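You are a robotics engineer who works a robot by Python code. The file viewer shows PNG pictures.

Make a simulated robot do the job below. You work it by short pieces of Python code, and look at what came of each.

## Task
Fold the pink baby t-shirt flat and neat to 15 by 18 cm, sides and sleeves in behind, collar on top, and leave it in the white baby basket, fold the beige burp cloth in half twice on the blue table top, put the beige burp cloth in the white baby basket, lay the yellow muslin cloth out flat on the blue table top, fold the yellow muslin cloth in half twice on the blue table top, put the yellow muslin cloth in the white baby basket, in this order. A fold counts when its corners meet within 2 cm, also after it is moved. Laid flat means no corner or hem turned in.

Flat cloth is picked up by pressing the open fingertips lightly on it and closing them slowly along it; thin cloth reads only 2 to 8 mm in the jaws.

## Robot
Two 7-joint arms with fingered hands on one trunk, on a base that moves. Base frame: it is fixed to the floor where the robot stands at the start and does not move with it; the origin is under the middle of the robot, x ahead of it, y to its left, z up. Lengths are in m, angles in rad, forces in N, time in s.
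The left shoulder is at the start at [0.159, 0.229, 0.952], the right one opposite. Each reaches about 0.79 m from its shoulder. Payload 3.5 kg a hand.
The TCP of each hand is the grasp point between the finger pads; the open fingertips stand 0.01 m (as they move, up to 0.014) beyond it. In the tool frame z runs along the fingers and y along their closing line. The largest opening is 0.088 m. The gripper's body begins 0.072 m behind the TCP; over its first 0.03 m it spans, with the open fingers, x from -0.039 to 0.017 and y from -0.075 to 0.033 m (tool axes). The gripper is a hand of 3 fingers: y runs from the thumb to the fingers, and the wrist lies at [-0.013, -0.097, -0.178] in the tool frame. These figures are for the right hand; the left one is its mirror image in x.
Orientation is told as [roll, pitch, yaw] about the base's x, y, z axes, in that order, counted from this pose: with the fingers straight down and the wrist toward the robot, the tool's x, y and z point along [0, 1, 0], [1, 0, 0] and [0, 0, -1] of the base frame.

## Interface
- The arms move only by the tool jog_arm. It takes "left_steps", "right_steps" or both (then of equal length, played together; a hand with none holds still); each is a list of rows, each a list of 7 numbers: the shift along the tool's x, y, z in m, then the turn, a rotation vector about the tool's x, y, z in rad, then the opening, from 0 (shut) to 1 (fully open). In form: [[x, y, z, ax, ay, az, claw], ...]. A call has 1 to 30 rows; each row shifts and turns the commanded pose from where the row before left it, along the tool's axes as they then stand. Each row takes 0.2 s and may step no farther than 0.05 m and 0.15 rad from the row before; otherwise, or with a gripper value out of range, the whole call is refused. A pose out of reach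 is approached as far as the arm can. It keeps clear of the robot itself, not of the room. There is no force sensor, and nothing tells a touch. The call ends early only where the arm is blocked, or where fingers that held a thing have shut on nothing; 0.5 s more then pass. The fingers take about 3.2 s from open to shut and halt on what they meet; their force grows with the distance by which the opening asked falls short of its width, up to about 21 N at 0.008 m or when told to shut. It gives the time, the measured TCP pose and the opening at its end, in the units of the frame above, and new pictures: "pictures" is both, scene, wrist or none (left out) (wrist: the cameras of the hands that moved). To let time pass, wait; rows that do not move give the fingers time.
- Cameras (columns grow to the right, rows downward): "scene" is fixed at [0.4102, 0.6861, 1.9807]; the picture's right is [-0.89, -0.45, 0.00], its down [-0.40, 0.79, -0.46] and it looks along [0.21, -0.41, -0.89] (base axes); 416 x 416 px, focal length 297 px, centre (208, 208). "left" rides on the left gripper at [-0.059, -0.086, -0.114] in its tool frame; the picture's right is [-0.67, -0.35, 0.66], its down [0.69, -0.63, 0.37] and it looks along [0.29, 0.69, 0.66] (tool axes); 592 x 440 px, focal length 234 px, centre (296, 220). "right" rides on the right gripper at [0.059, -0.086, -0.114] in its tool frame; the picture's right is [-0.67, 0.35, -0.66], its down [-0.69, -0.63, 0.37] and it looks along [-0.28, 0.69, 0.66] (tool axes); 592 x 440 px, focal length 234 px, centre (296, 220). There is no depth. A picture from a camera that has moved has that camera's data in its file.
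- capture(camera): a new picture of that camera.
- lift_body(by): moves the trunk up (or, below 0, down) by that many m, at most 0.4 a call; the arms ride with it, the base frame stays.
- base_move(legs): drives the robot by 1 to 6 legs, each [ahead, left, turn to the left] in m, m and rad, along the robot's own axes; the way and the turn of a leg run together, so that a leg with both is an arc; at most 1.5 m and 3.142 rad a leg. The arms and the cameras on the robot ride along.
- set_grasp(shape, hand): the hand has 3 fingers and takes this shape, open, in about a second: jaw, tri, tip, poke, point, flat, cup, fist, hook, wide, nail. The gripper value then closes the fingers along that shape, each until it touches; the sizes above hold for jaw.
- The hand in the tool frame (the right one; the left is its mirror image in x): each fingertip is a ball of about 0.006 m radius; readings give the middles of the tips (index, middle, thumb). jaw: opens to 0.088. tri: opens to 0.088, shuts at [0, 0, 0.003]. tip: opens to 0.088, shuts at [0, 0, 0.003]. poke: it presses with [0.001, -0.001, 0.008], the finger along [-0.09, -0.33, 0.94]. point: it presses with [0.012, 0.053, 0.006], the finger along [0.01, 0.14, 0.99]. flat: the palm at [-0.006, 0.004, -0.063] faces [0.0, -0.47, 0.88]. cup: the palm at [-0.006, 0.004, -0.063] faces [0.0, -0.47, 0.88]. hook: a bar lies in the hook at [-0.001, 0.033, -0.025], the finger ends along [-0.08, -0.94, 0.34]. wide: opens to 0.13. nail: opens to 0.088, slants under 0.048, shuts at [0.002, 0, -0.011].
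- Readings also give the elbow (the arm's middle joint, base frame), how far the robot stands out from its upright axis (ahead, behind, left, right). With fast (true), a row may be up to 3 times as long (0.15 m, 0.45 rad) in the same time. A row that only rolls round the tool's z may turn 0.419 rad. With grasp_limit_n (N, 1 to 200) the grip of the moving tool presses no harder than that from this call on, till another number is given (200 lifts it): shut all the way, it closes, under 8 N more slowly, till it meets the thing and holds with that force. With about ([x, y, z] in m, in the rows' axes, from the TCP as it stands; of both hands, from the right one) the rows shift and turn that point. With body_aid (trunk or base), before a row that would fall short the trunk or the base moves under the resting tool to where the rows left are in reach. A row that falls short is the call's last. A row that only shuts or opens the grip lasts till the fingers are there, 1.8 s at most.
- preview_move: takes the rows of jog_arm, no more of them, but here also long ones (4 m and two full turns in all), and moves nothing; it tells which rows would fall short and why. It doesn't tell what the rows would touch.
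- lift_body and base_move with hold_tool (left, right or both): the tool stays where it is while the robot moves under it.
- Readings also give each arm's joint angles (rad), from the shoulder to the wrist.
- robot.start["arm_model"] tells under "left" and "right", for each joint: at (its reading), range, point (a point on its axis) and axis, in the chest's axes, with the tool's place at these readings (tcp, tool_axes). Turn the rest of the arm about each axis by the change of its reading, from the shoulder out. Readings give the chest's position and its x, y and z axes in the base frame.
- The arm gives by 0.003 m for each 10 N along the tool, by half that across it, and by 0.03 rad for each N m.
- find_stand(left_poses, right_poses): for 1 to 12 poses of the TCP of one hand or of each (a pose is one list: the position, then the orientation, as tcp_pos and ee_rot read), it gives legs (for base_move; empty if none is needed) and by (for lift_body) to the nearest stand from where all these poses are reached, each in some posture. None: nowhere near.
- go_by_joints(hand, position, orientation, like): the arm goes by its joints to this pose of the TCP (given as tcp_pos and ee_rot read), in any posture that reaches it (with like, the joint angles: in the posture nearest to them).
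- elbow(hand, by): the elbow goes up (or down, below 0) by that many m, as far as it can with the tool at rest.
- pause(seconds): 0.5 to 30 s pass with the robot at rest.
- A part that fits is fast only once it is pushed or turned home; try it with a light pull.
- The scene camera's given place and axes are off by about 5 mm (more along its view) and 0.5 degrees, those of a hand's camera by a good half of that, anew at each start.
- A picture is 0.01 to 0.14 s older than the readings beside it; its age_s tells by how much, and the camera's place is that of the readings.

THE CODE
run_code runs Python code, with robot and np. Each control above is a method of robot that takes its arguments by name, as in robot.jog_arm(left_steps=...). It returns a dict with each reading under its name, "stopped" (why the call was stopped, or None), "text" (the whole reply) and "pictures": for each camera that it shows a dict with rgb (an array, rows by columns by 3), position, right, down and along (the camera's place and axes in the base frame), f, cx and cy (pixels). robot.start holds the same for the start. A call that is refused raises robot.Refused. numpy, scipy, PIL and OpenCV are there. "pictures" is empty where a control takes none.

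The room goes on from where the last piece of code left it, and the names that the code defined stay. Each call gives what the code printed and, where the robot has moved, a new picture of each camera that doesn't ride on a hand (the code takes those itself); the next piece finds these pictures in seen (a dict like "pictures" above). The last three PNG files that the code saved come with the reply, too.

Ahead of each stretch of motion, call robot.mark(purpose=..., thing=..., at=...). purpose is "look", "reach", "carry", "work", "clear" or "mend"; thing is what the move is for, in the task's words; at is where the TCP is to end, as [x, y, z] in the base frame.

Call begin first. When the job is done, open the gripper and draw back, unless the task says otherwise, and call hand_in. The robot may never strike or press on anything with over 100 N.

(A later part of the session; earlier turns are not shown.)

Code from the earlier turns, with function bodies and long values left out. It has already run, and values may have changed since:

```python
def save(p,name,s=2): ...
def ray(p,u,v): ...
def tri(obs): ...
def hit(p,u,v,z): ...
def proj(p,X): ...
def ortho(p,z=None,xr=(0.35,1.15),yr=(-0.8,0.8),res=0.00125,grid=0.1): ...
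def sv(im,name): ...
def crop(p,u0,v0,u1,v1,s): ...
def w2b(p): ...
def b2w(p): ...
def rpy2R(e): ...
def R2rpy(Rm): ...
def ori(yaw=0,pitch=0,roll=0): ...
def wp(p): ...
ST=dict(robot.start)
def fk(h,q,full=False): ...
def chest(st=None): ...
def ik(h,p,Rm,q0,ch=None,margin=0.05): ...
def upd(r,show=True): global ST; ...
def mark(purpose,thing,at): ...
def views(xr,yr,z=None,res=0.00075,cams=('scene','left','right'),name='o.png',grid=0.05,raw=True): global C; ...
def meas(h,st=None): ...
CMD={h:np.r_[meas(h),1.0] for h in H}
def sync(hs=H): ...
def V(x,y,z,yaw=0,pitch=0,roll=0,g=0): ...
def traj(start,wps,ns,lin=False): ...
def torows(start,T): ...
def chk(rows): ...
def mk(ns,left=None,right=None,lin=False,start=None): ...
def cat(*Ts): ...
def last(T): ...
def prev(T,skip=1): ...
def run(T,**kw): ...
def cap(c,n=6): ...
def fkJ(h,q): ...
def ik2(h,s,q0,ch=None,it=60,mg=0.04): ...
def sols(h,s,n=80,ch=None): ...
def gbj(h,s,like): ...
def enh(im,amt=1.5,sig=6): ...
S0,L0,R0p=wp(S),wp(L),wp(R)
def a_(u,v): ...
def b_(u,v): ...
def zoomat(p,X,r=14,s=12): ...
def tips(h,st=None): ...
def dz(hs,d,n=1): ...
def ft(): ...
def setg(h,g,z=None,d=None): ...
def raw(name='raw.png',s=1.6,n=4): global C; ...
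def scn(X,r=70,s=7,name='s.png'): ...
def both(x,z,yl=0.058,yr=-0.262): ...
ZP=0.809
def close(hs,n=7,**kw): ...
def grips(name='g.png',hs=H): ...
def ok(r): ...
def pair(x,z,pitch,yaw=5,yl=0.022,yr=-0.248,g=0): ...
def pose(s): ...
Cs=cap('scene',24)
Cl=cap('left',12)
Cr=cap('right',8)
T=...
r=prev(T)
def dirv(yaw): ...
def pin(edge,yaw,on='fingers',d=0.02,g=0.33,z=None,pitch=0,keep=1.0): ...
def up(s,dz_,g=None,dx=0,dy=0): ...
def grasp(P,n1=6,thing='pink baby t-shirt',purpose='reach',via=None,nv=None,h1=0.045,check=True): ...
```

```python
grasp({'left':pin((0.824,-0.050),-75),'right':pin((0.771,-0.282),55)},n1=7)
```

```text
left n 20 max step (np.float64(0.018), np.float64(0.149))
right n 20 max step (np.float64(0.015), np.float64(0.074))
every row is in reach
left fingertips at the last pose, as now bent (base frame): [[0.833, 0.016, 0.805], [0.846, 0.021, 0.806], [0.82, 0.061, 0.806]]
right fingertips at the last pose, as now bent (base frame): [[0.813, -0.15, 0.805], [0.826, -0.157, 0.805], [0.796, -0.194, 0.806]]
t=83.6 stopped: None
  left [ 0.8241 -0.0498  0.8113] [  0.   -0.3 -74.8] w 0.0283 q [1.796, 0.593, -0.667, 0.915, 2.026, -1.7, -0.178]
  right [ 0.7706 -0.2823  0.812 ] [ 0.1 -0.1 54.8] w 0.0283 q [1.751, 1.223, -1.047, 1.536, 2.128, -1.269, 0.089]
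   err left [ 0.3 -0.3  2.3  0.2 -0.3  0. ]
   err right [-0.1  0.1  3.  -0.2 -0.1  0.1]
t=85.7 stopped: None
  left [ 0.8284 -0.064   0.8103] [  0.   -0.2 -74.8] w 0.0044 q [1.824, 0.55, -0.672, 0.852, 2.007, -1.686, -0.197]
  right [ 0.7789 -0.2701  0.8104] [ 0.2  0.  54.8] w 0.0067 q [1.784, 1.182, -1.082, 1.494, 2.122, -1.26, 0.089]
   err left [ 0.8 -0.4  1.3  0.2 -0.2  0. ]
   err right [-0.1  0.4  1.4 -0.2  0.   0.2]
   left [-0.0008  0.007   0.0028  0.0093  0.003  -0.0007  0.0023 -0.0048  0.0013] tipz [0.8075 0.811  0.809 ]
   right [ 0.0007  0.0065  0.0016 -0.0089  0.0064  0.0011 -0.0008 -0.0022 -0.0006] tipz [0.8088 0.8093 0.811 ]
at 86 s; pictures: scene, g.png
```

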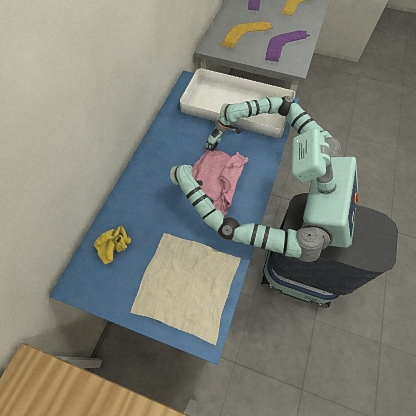

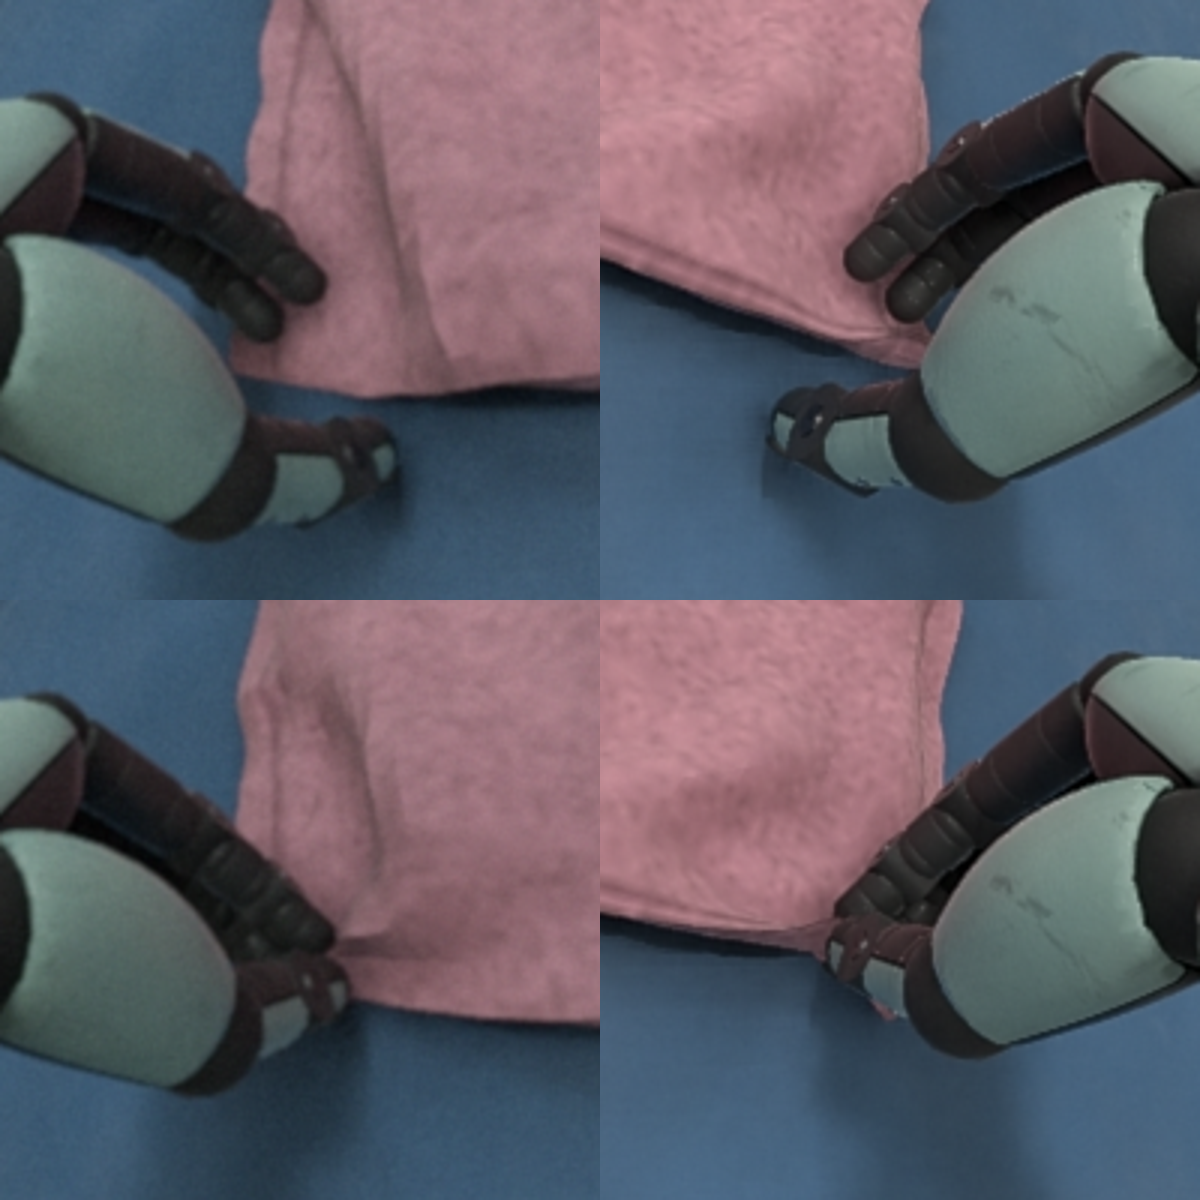

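```python
T=mk([3,6,8],left=[V(0.82,-0.058,0.85,-72),V(0.73,-0.025,0.98,-62,-5),V(0.60,0.0,1.15,-58,-12)],right=[V(0.775,-0.265,0.85,55),V(0.715,-0.237,0.98,58,-5),V(0.60,-0.213,1.15,58,-12)])
r=prev(T)
if ok(r):
    mark('work','pink baby t-shirt',T['right'][-1,:3])
    run(T);raw();scn([0.62,-0.1,1.0])
```

```text
left n 17 max step (np.float64(0.036), np.float64(0.039))
right n 17 max step (np.float64(0.034), np.float64(0.023))
every row is in reach
left fingertips at the last pose, as now bent (base frame): [[0.598, 0.068, 1.149], [0.603, 0.078, 1.151], [0.593, 0.078, 1.148]]
right fingertips at the last pose, as now bent (base frame): [[0.624, -0.132, 1.149], [0.633, -0.136, 1.15], [0.622, -0.141, 1.149]]
t=89.6 stopped: None
  left [0.5994 0.0003 1.15  ] [  0.1 -11.7 -58. ] w 0.0004 q [2.33, 1.157, -0.661, 1.585, 2.559, -1.948, 0.88]
  right [ 0.6005 -0.2123  1.1505] [  0.2 -11.9  57.9] w 0.0002 q [2.491, 1.293, -0.956, 1.59, 2.63, -1.745, 0.691]
   err left [-0.6  0.3  0.  -0.   0.3  0.1]
   err right [ 0.5  0.7  0.5 -0.1  0.1  0.2]
at 94 s; pictures: scene, raw.png, s.png
```

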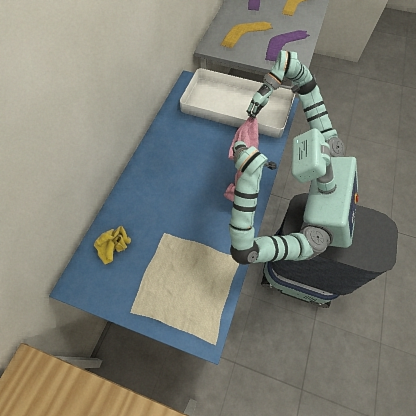

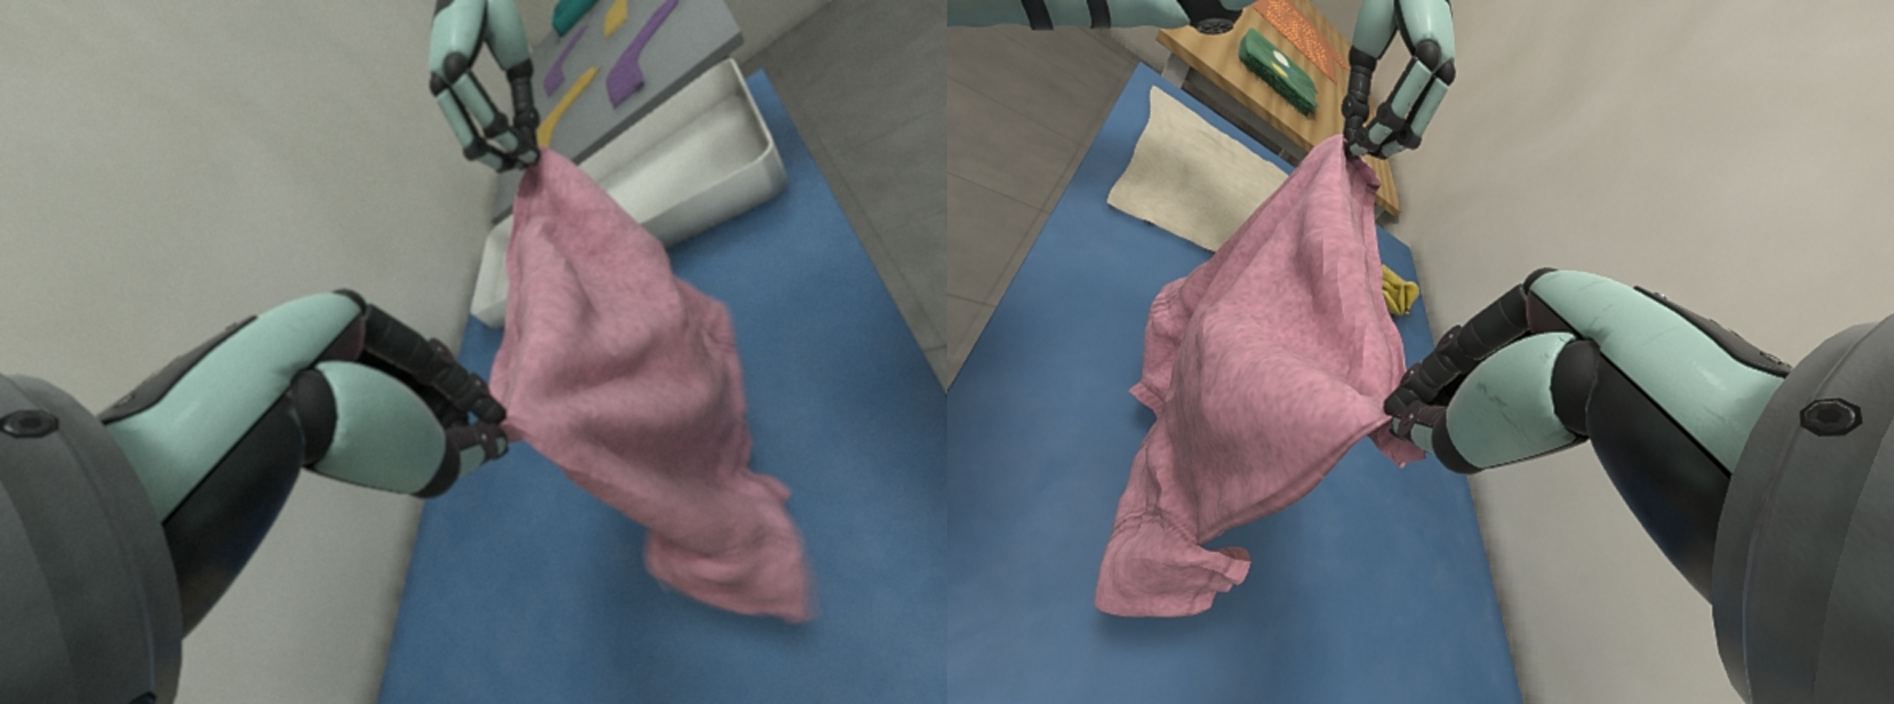

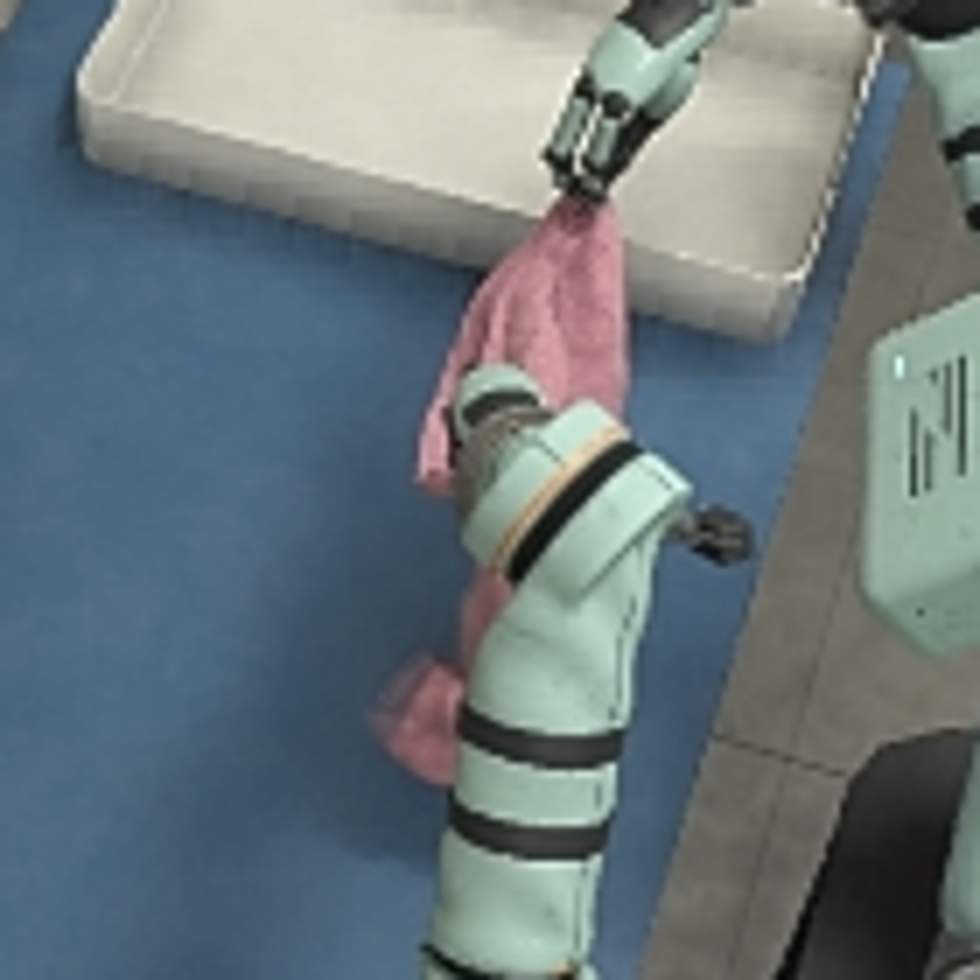

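```python
def pair(x,z,pitch,yaw=5,yl=0.0,yr=-0.213,g=0): return V(x,yl,z,-yaw,pitch,0,g),V(x,yr,z,yaw,pitch,0,g)
seq=[pair(0.57,1.125,-12,58),pair(0.61,1.08,-12,58),pair(0.70,1.02,-10,56),pair(0.80,0.915,-5,54),pair(0.86,0.85,0,52),pair(0.875,0.822,0,52)]
T=mk([4,3,5,6,4,3],left=[s[0] for s in seq],right=[s[1] for s in seq])
r=prev(T)
if ok(r):
    mark('work','pink baby t-shirt',T['right'][-1,:3])
    run(T);views((0.5,0.95),(-0.35,0.13),z=0.81,res=0.00075)
```

```text
left n 25 max step (np.float64(0.025), np.float64(0.031))
right n 25 max step (np.float64(0.025), np.float64(0.031))
every row is in reach
left fingertips at the last pose, as now bent (base frame): [[0.868, 0.1, 0.819], [0.874, 0.114, 0.822], [0.866, 0.111, 0.821]]
right fingertips at the last pose, as now bent (base frame): [[0.894, -0.098, 0.819], [0.905, -0.104, 0.82], [0.896, -0.104, 0.822]]
t=100.2 stopped: None
  left [0.8743 0.0009 0.8222] [  0.2  -0.1 -51.9] w 0.0004 q [1.84, 0.654, -0.705, 0.836, 1.841, -1.553, 0.031]
  right [ 0.8756 -0.2125  0.8218] [ 0.   0.1 52.1] w 0.0002 q [1.955, 0.759, -1.091, 0.826, 2.122, -1.37, -0.063]
   err left [-0.7  0.9  0.2  0.1 -0.1  0.2]
   err right [ 0.6  0.5 -0.2  0.1  0.1  0. ]
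at 100 s; pictures: scene, o.png, raw.png
```

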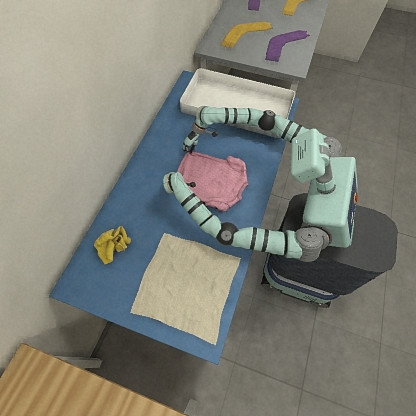

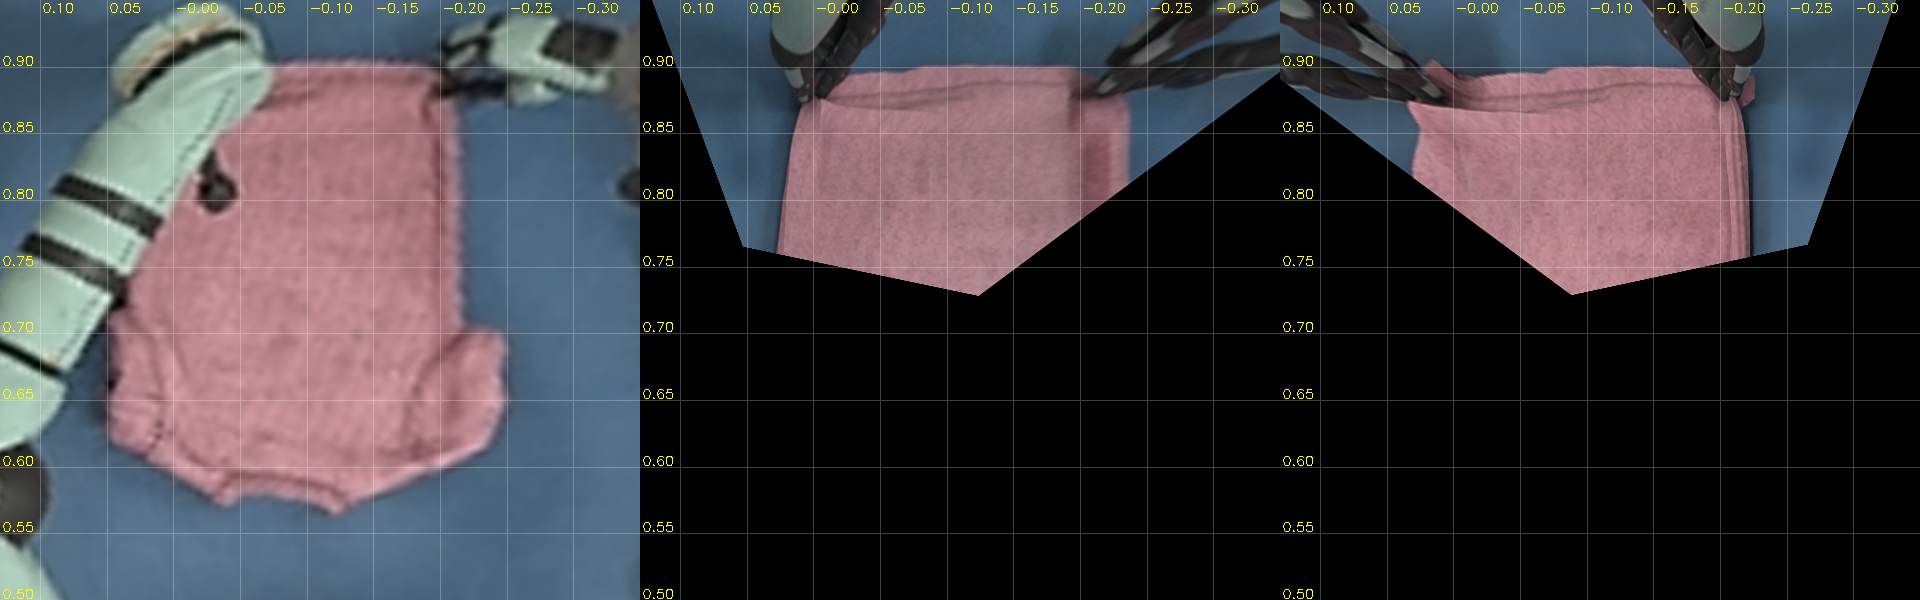

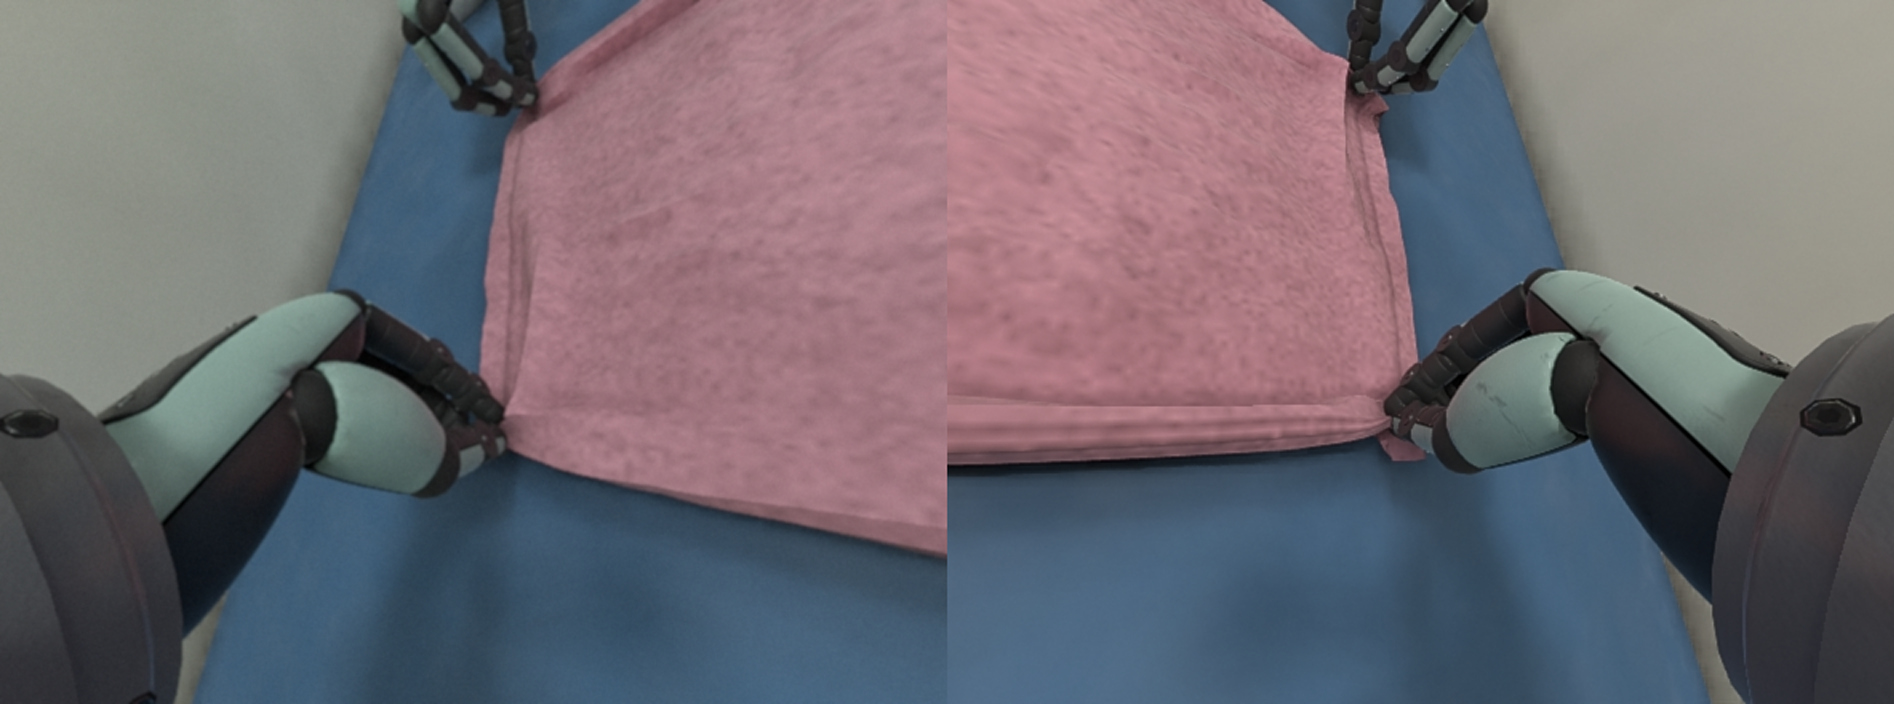

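```python
T=mk([1,4,2,9],right=[V(0.875,-0.217,0.818,52,0,0,0),V(0.875,-0.219,0.818,52,0,0,0.25),V(0.872,-0.222,0.85,52,0,0,0.35),V(0.66,-0.12,0.97,75,0,0,0.4)])
r=prev(T)
if ok(r):
    mark('reach','pink baby t-shirt',T['right'][-1,:3])
    run(T);views((0.5,0.95),(-0.35,0.13),z=0.81,res=0.00075)
```

```text
right n 16 max step (np.float64(0.042), np.float64(0.067))
every row is in reach
right fingertips at the last pose, as now bent (base frame): [[0.667, -0.034, 0.967], [0.68, -0.034, 0.968], [0.671, -0.038, 0.97]]
t=105.1 stopped: None
  left [0.8742 0.0008 0.8222] [  0.2  -0.1 -51.9] w 0.0004 q [1.84, 0.653, -0.705, 0.829, 1.841, -1.552, 0.026]
  right [ 0.6604 -0.1198  0.9698] [ 0.1 -0.3 74.9] w 0.0357 q [2.194, 1.005, -1.058, 1.623, 2.414, -1.536, 0.354]
   err right [ 0.4  0.2 -0.2 -0.1 -0.3  0.1]
at 105 s; pictures: scene, o.png, raw.png
```

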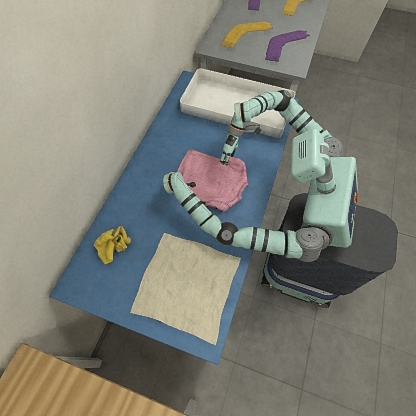

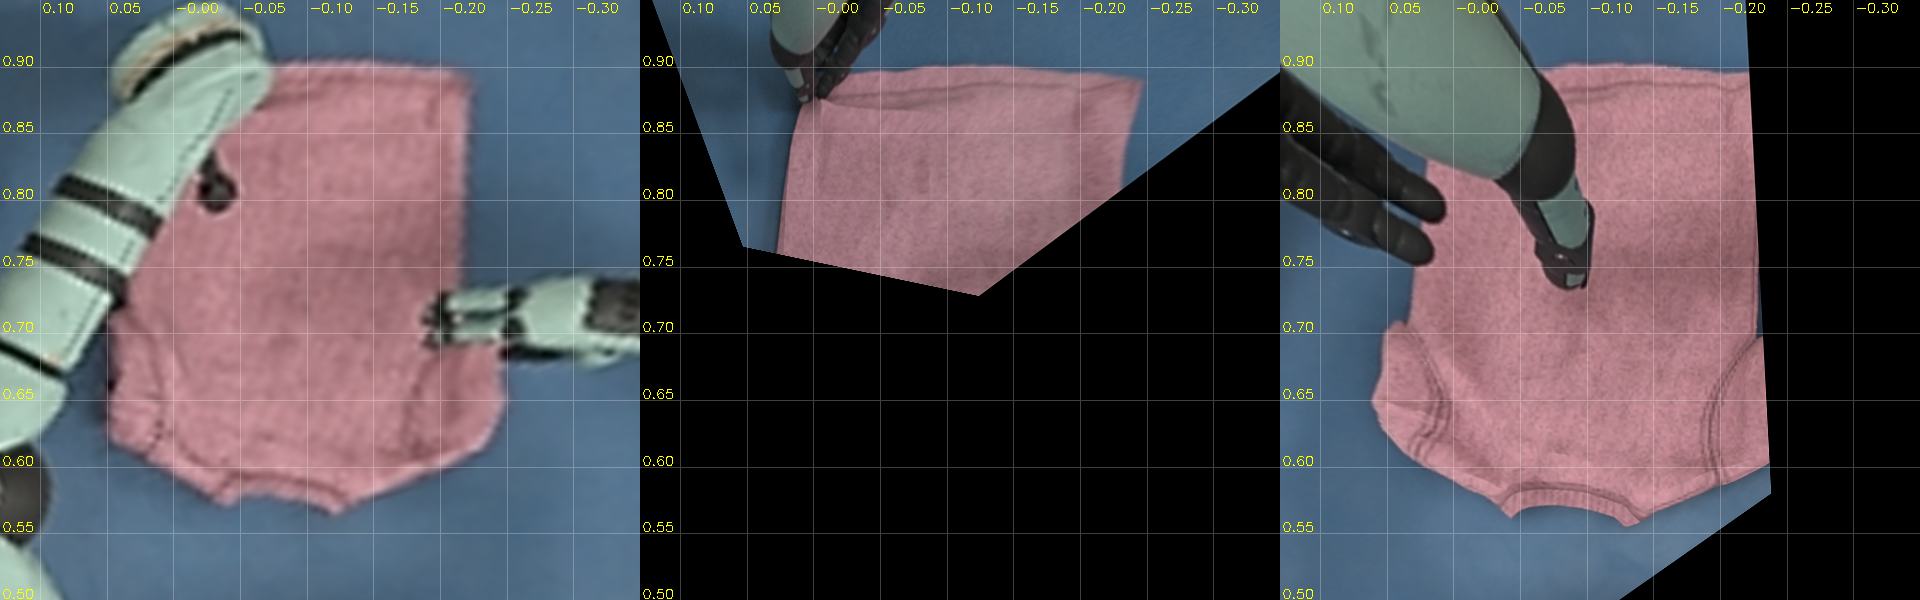

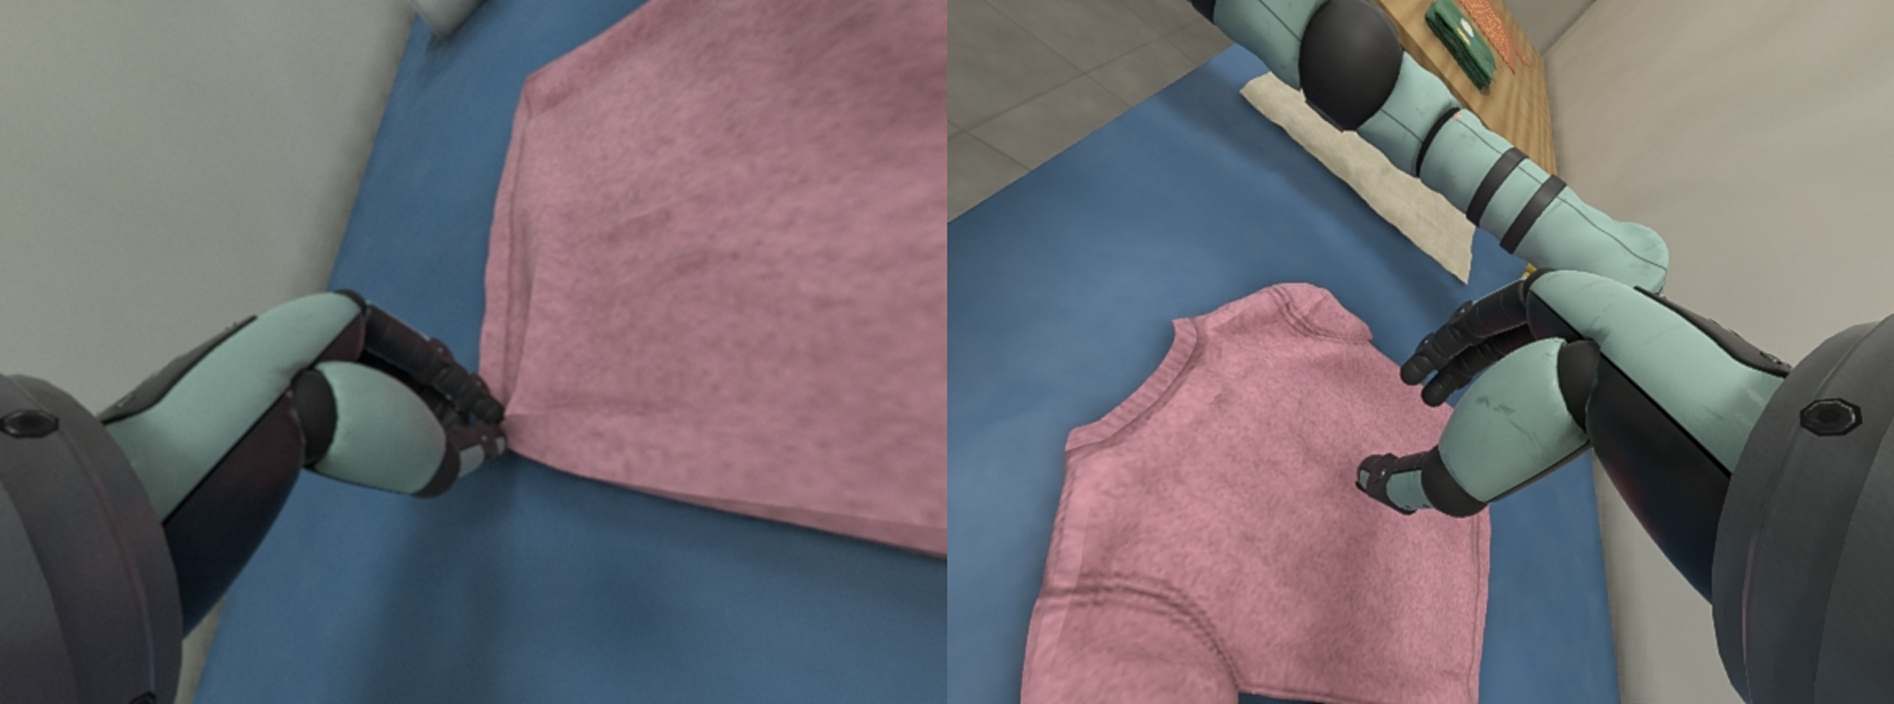

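```python
grasp({'right':pin((0.647,0.053),85,on='thumb',d=0.022,g=0.38,z=0.810,keep=0.3)},n1=7)
```

```text
right n 21 max step (np.float64(0.043), np.float64(0.037))
every row is in reach
right fingertips at the last pose, as now bent (base frame): [[0.63, 0.152, 0.807], [0.644, 0.152, 0.807], [0.637, 0.104, 0.808]]
t=108.2 stopped: None
  left [0.8737 0.0012 0.8222] [  0.1  -0.1 -52. ] w 0.0004 q [1.838, 0.649, -0.705, 0.824, 1.841, -1.55, 0.023]
  right [0.6468 0.0543 0.8127] [ 0.1  0.2 85. ] w 0.0344 q [2.035, 0.48, -1.185, 1.421, 2.011, -1.244, 0.232]
   err right [-0.3  0.6  2.7 -0.   0.2  0.1]
t=112.4 stopped: None
  left [0.8741 0.0013 0.8224] [  0.1  -0.1 -52. ] w 0.0004 q [1.838, 0.651, -0.705, 0.827, 1.841, -1.55, 0.024]
  right [0.6471 0.0489 0.8102] [ 0.1  0.1 85. ] w 0.004 q [2.025, 0.499, -1.183, 1.445, 2.005, -1.239, 0.232]
   err right [ 0.5  0.2  0.2 -0.   0.1  0.1]
   left [-0.0058  0.0058  0.0037  0.0089  0.      0.      0.0012 -0.0039  0.0006] tipz [0.8187 0.8224 0.8218]
   right [ 0.0037 -0.0008  0.0001 -0.0091  0.0101  0.0028 -0.0017  0.0037 -0.0017] tipz [0.8101 0.8074 0.8119]
at 112 s; pictures: scene, g.png
```

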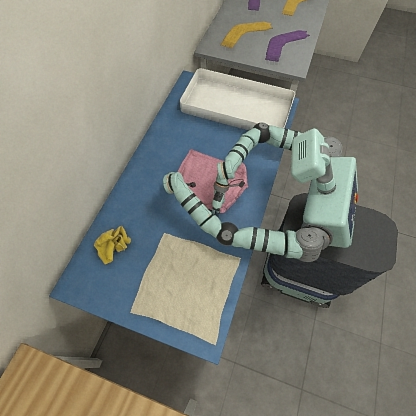

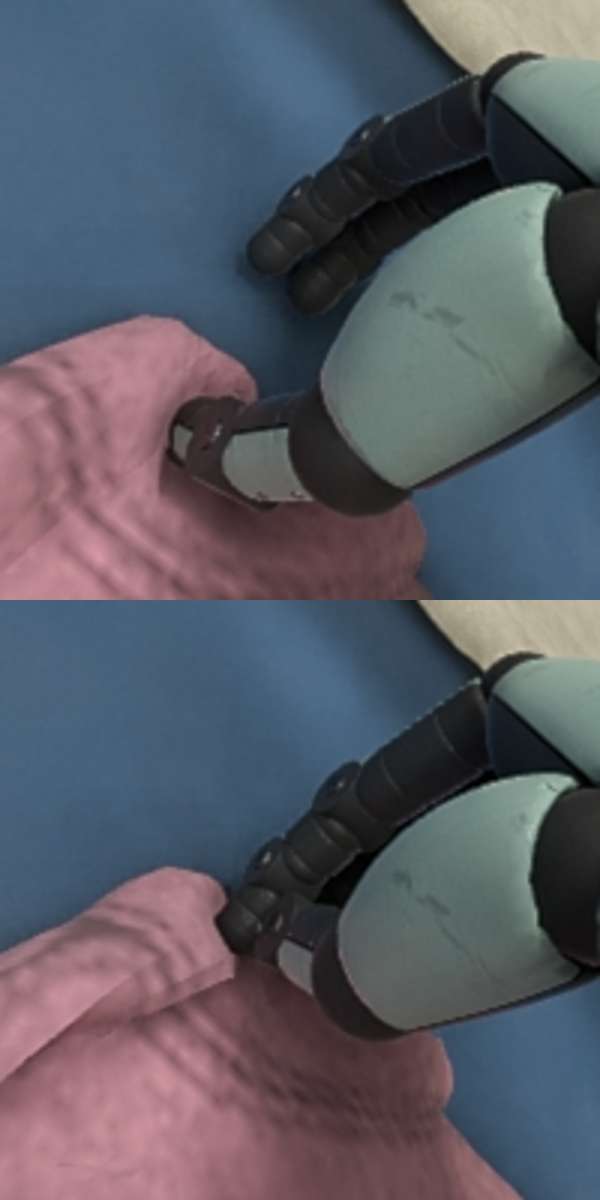

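```python
print(CMD)
T=mk([3,4],left=[V(0.874,-0.004,0.833,-52),V(0.872,-0.028,0.842,-52)],right=[V(0.647,0.04,0.835,85,-5),V(0.645,-0.005,0.862,85,-15)])
r=prev(T)
if ok(r):
    mark('work','pink baby t-shirt',[0.643,-0.061,0.832])
    run(T);ft();views((0.5,0.95),(-0.3,0.13),z=0.81,res=0.00075)
```

```text
{'left': array([  0.875,   0.   ,   0.822, -52.   ,   0.   ,   0.   ,   0.   ]), 'right': array([ 0.6466,  0.0487,  0.81  , 85.    ,  0.    ,  0.    ,  0.    ])}
left n 7 max step (np.float64(0.009), np.float64(0.0))
right n 7 max step (np.float64(0.018), np.float64(0.058))
every row is in reach
left fingertips at the last pose, as now bent (base frame): [[0.869, 0.072, 0.839], [0.874, 0.086, 0.842], [0.867, 0.082, 0.841]]
right fingertips at the last pose, as now bent (base frame): [[0.637, 0.073, 0.861], [0.649, 0.085, 0.861], [0.643, 0.078, 0.865]]
t=114.3 stopped: None
  left [ 0.871  -0.0274  0.8428] [  0.2  -0.1 -52. ] w 0.0004 q [1.897, 0.604, -0.717, 0.801, 1.831, -1.571, 0.079]
  right [ 0.6454 -0.0056  0.8616] [  0.1 -15.1  84.9] w 0.004 q [1.874, 0.759, -0.997, 1.721, 1.991, -1.087, 0.157]
   err left [-1.   0.6  0.8  0.  -0.1  0.2]
   err right [ 0.4 -0.6 -0.4 -0.1 -0.1  0.1]
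   left [-0.0058  0.0058  0.0037  0.0089  0.      0.      0.0012 -0.0039  0.0006] tipz [0.8391 0.8428 0.8422]
   right [ 0.0037 -0.0008  0.0001 -0.0091  0.0101  0.0028 -0.0017  0.0037 -0.0017] tipz [0.8613 0.8615 0.8642]
at 114 s; pictures: scene, o.png, raw.png
```

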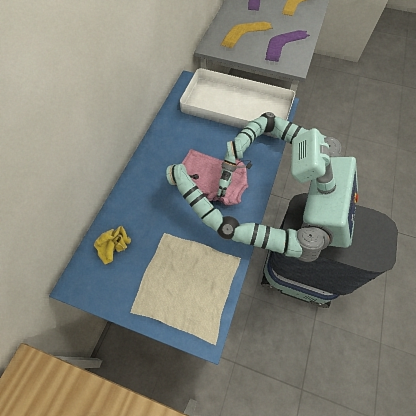

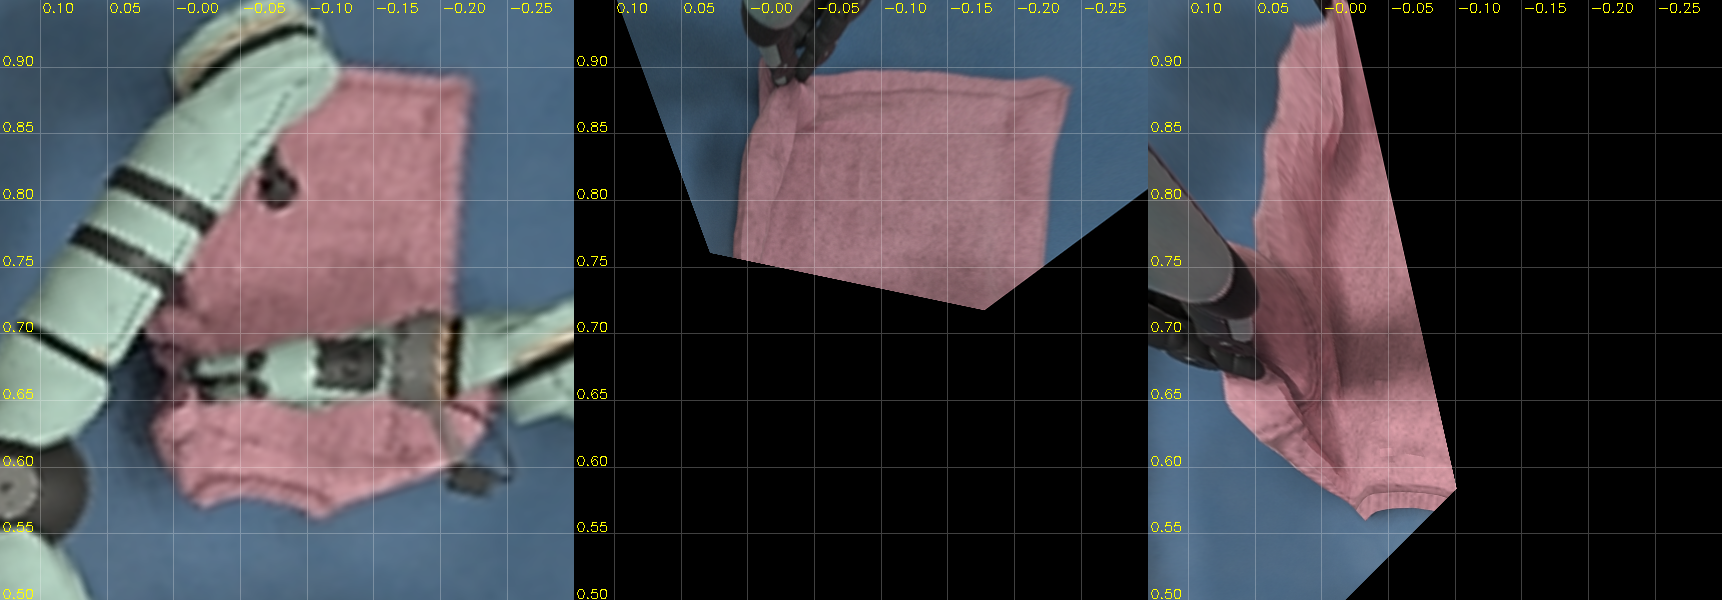

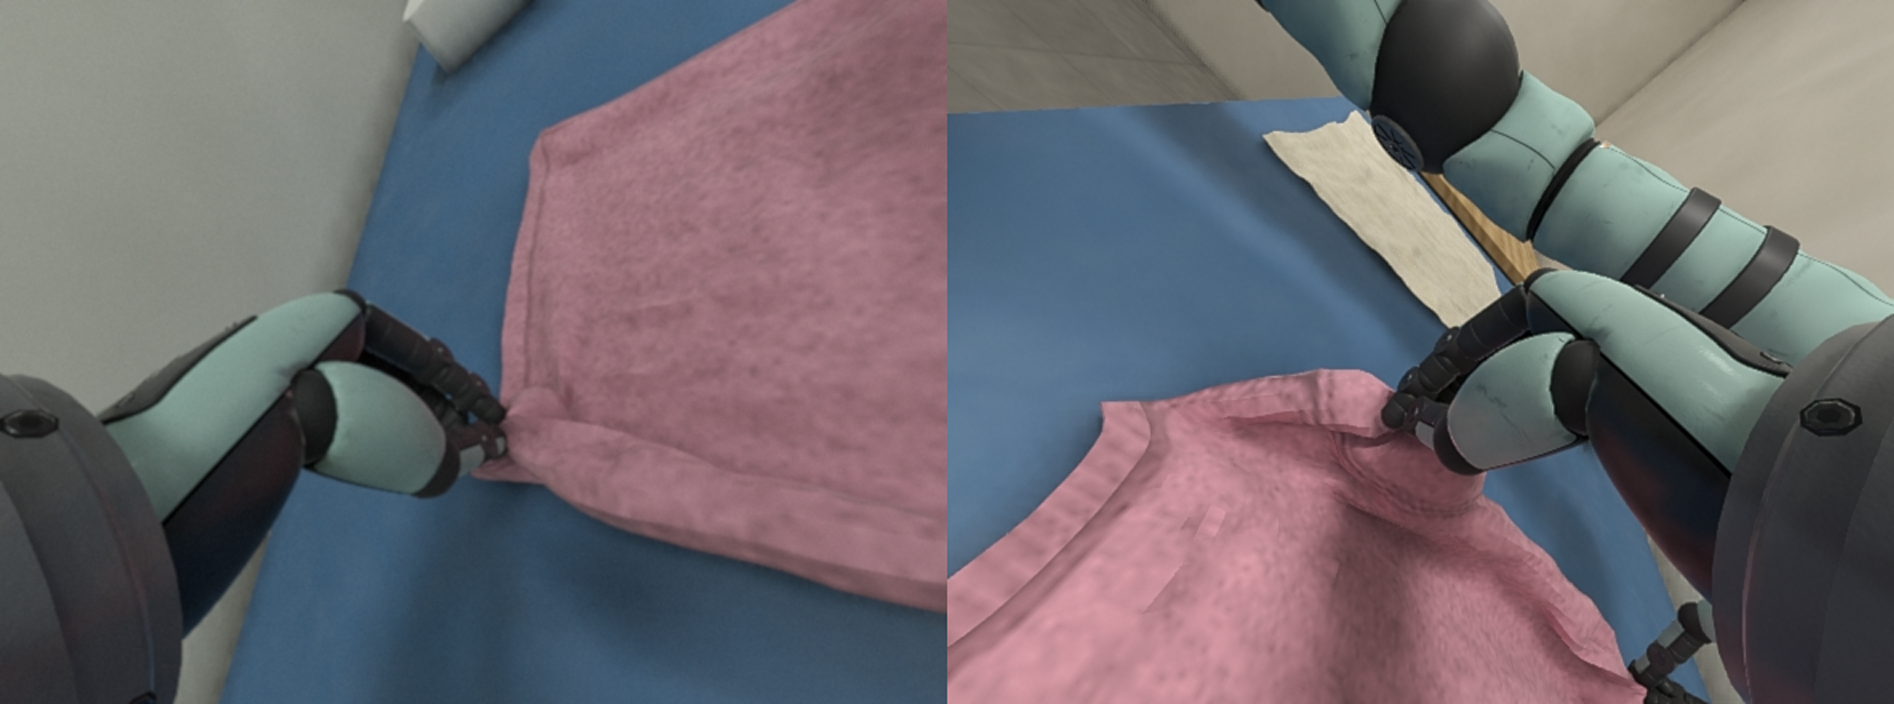

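```python
T=mk([2,4,3],left=[V(0.873,-0.012,0.83,-52,0,0,0),V(0.872,-0.005,0.828,-52,0,0,0.25),V(0.855,0.02,0.89,-60,0,0,0.35)],
  right=[V(0.645,-0.02,0.86,85,-18),V(0.644,-0.045,0.846,85,-26),V(0.643,-0.054,0.834,85,-30)])
r=prev(T)
if ok(r):
    mark('work','pink baby t-shirt',[0.643,-0.054,0.834])
    run(T);ft();views((0.5,0.95),(-0.3,0.13),z=0.81,res=0.00075)
```

```text
left n 9 max step (np.float64(0.033), np.float64(0.067))
right n 9 max step (np.float64(0.009), np.float64(0.038))
every row is in reach
left fingertips at the last pose, as now bent (base frame): [[0.845, 0.117, 0.887], [0.852, 0.13, 0.89], [0.844, 0.128, 0.889]]
right fingertips at the last pose, as now bent (base frame): [[0.641, 0.025, 0.833], [0.653, 0.036, 0.836], [0.647, 0.028, 0.837]]
t=115.8 stopped: stopped in row 5 (right hand): the arm was blocked; the commanded pose is now the measured one
  left [ 0.871  -0.0082  0.8289] [  0.2  -0.2 -52. ] w 0.0174 q [1.848, 0.641, -0.703, 0.841, 1.833, -1.56, 0.056]
  right [ 0.6449 -0.0303  0.8581] [ -0.4 -20.9  85. ] w 0.0038 q [1.749, 0.845, -0.918, 1.815, 1.972, -1.0, 0.07]
clock: 115.8
left_tcp_pos: [0.8654, 0.0988, 0.8289]
left_ee_rot: [0.004, -0.004, -0.784]
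left_grip_width: 0.0174
left_shape: jaw
left_fingertips: [[-0.0055, 0.0139, 0.0029], [0.0078, 0.0136, 0.0027], [-0.0007, -0.0146, 0.0028]]
left_joint angles: [1.848, 0.641, -0.703, 0.841, 1.833, -1.56, 0.056]
left_elbow: [0.535, 0.249, 0.927]
right_tcp_pos: [0.6437, 0.0491, 0.8581]
right_ee_rot: [-0.007, -0.365, 1.606]
right_grip_width: 0.0038
right_shape: jaw
right_fingertips: [[0.0037, -0.0008, 0.0001], [-0.0091, 0.0101, 0.0028], [-0.0017, 0.0037, -0.0017]]
right_joint angles: [1.749, 0.845, -0.918, 1.81
   left [-0.0055  0.0139  0.0029  0.0078  0.0136  0.0027 -0.0007 -0.0146  0.0028] tipz [0.826  0.8263 0.826 ]
   right [ 0.0037 -0.0008  0.0001 -0.0091  0.0101  0.0028 -0.0017  0.0037 -0.0017] tipz [0.8577 0.8591 0.861 ]
at 116 s; pictures: scene, o.png, raw.png
```

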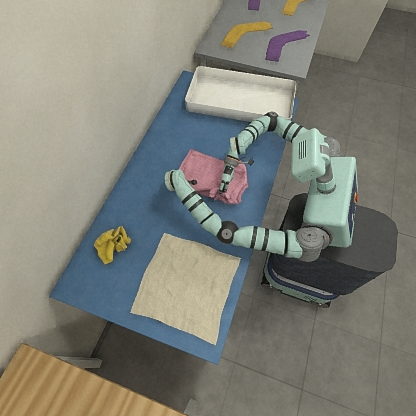

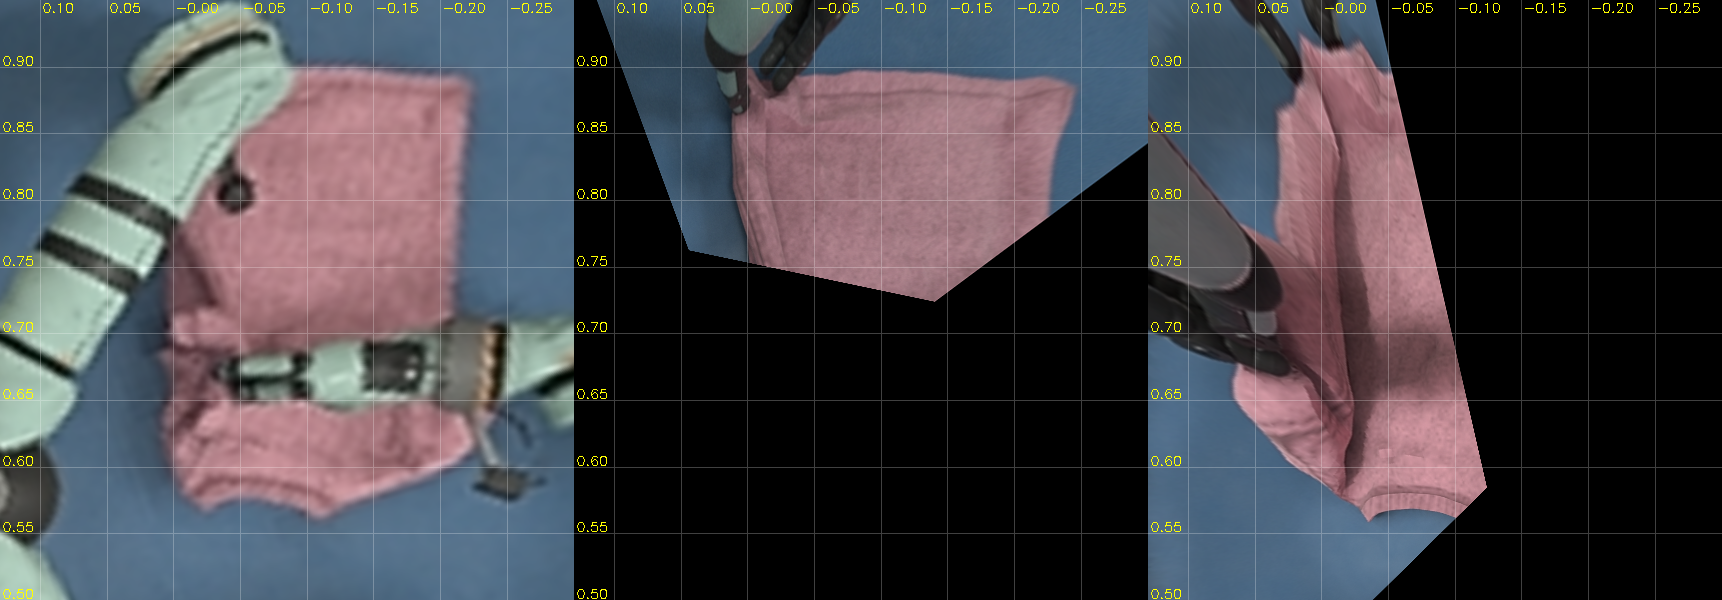

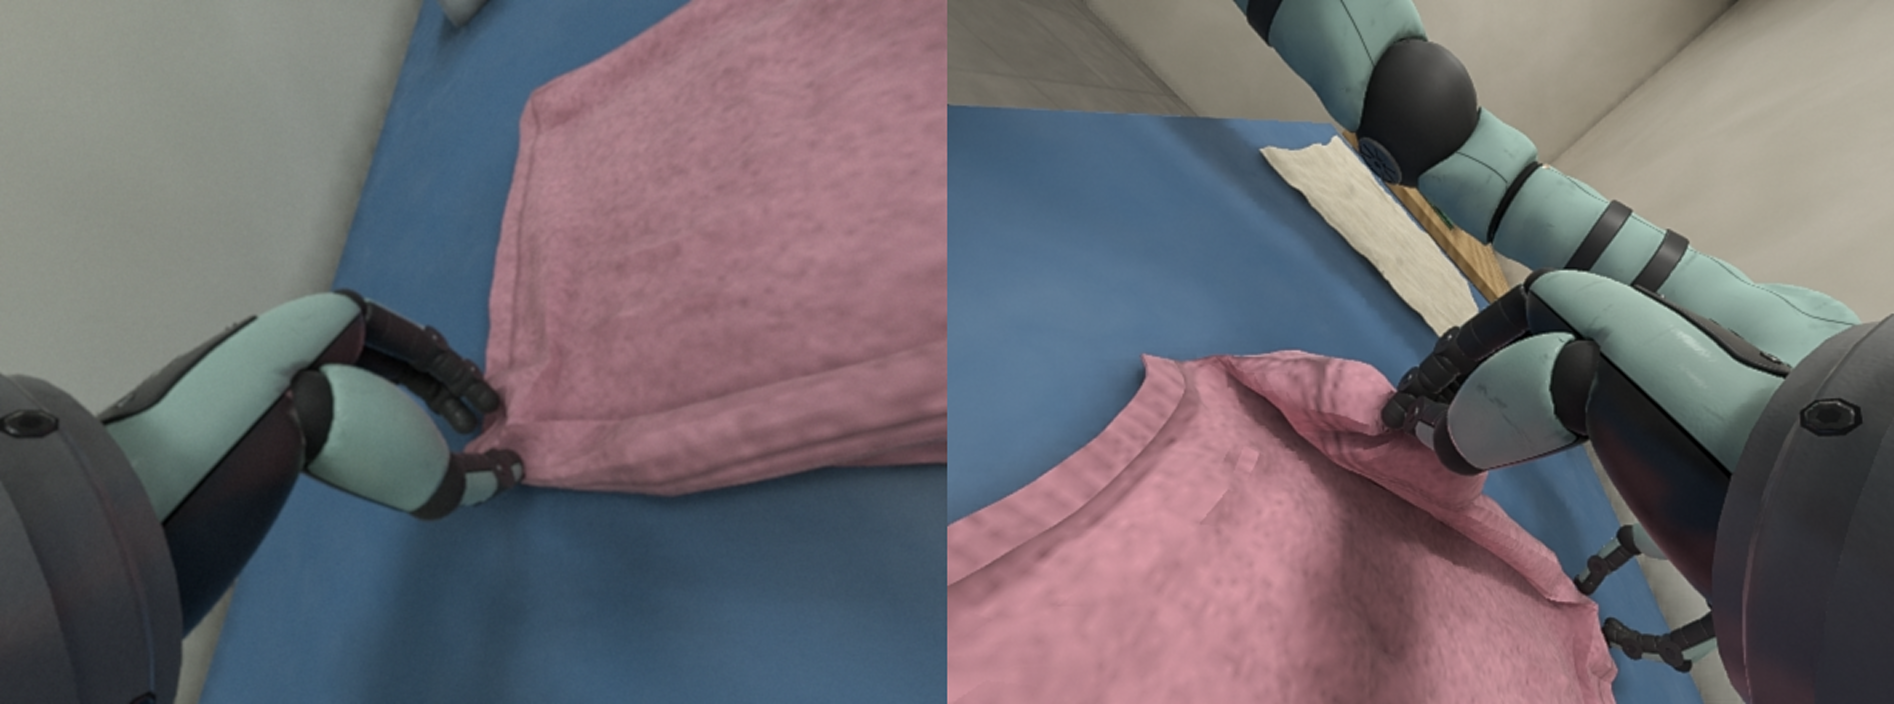

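```python
print('elbows',b2w(ST['right_elbow']),b2w(ST['left_elbow']))
cp,cR=chest();print(cp)
p,Rm,_,pts=fkJ('right',ST['right_joint angles']);print(pts@cR.T+cp)
Cs=cap('scene',10)
a=[ortho(p,z=0.863,xr=(0.4,1.15),yr=(-0.85,-0.25),res=0.001,grid=0.05) for p in (S0,Cs)]
sv(np.hstack(a),'o.png')
sv(np.hstack([crop(S0,170,55,320,175,6),crop(Cs,170,55,320,175,6)]),'a.png')
```

```text
elbows [ 0.5435 -0.4451  0.914 ] [0.5615 0.1815 0.927 ]
[ 0.2049 -0.0996  0.9372]
[[ 0.2367 -0.2727  0.9218]
 [ 0.264  -0.3332  0.9336]
 [ 0.3442 -0.3739  0.9252]
 [ 0.5446 -0.4444  0.9133]
 [ 0.5937 -0.366   0.9385]
 [ 0.6385 -0.1849  0.9934]
 [ 0.6431 -0.1385  0.9643]]
at 116 s; pictures: o.png, a.png
```

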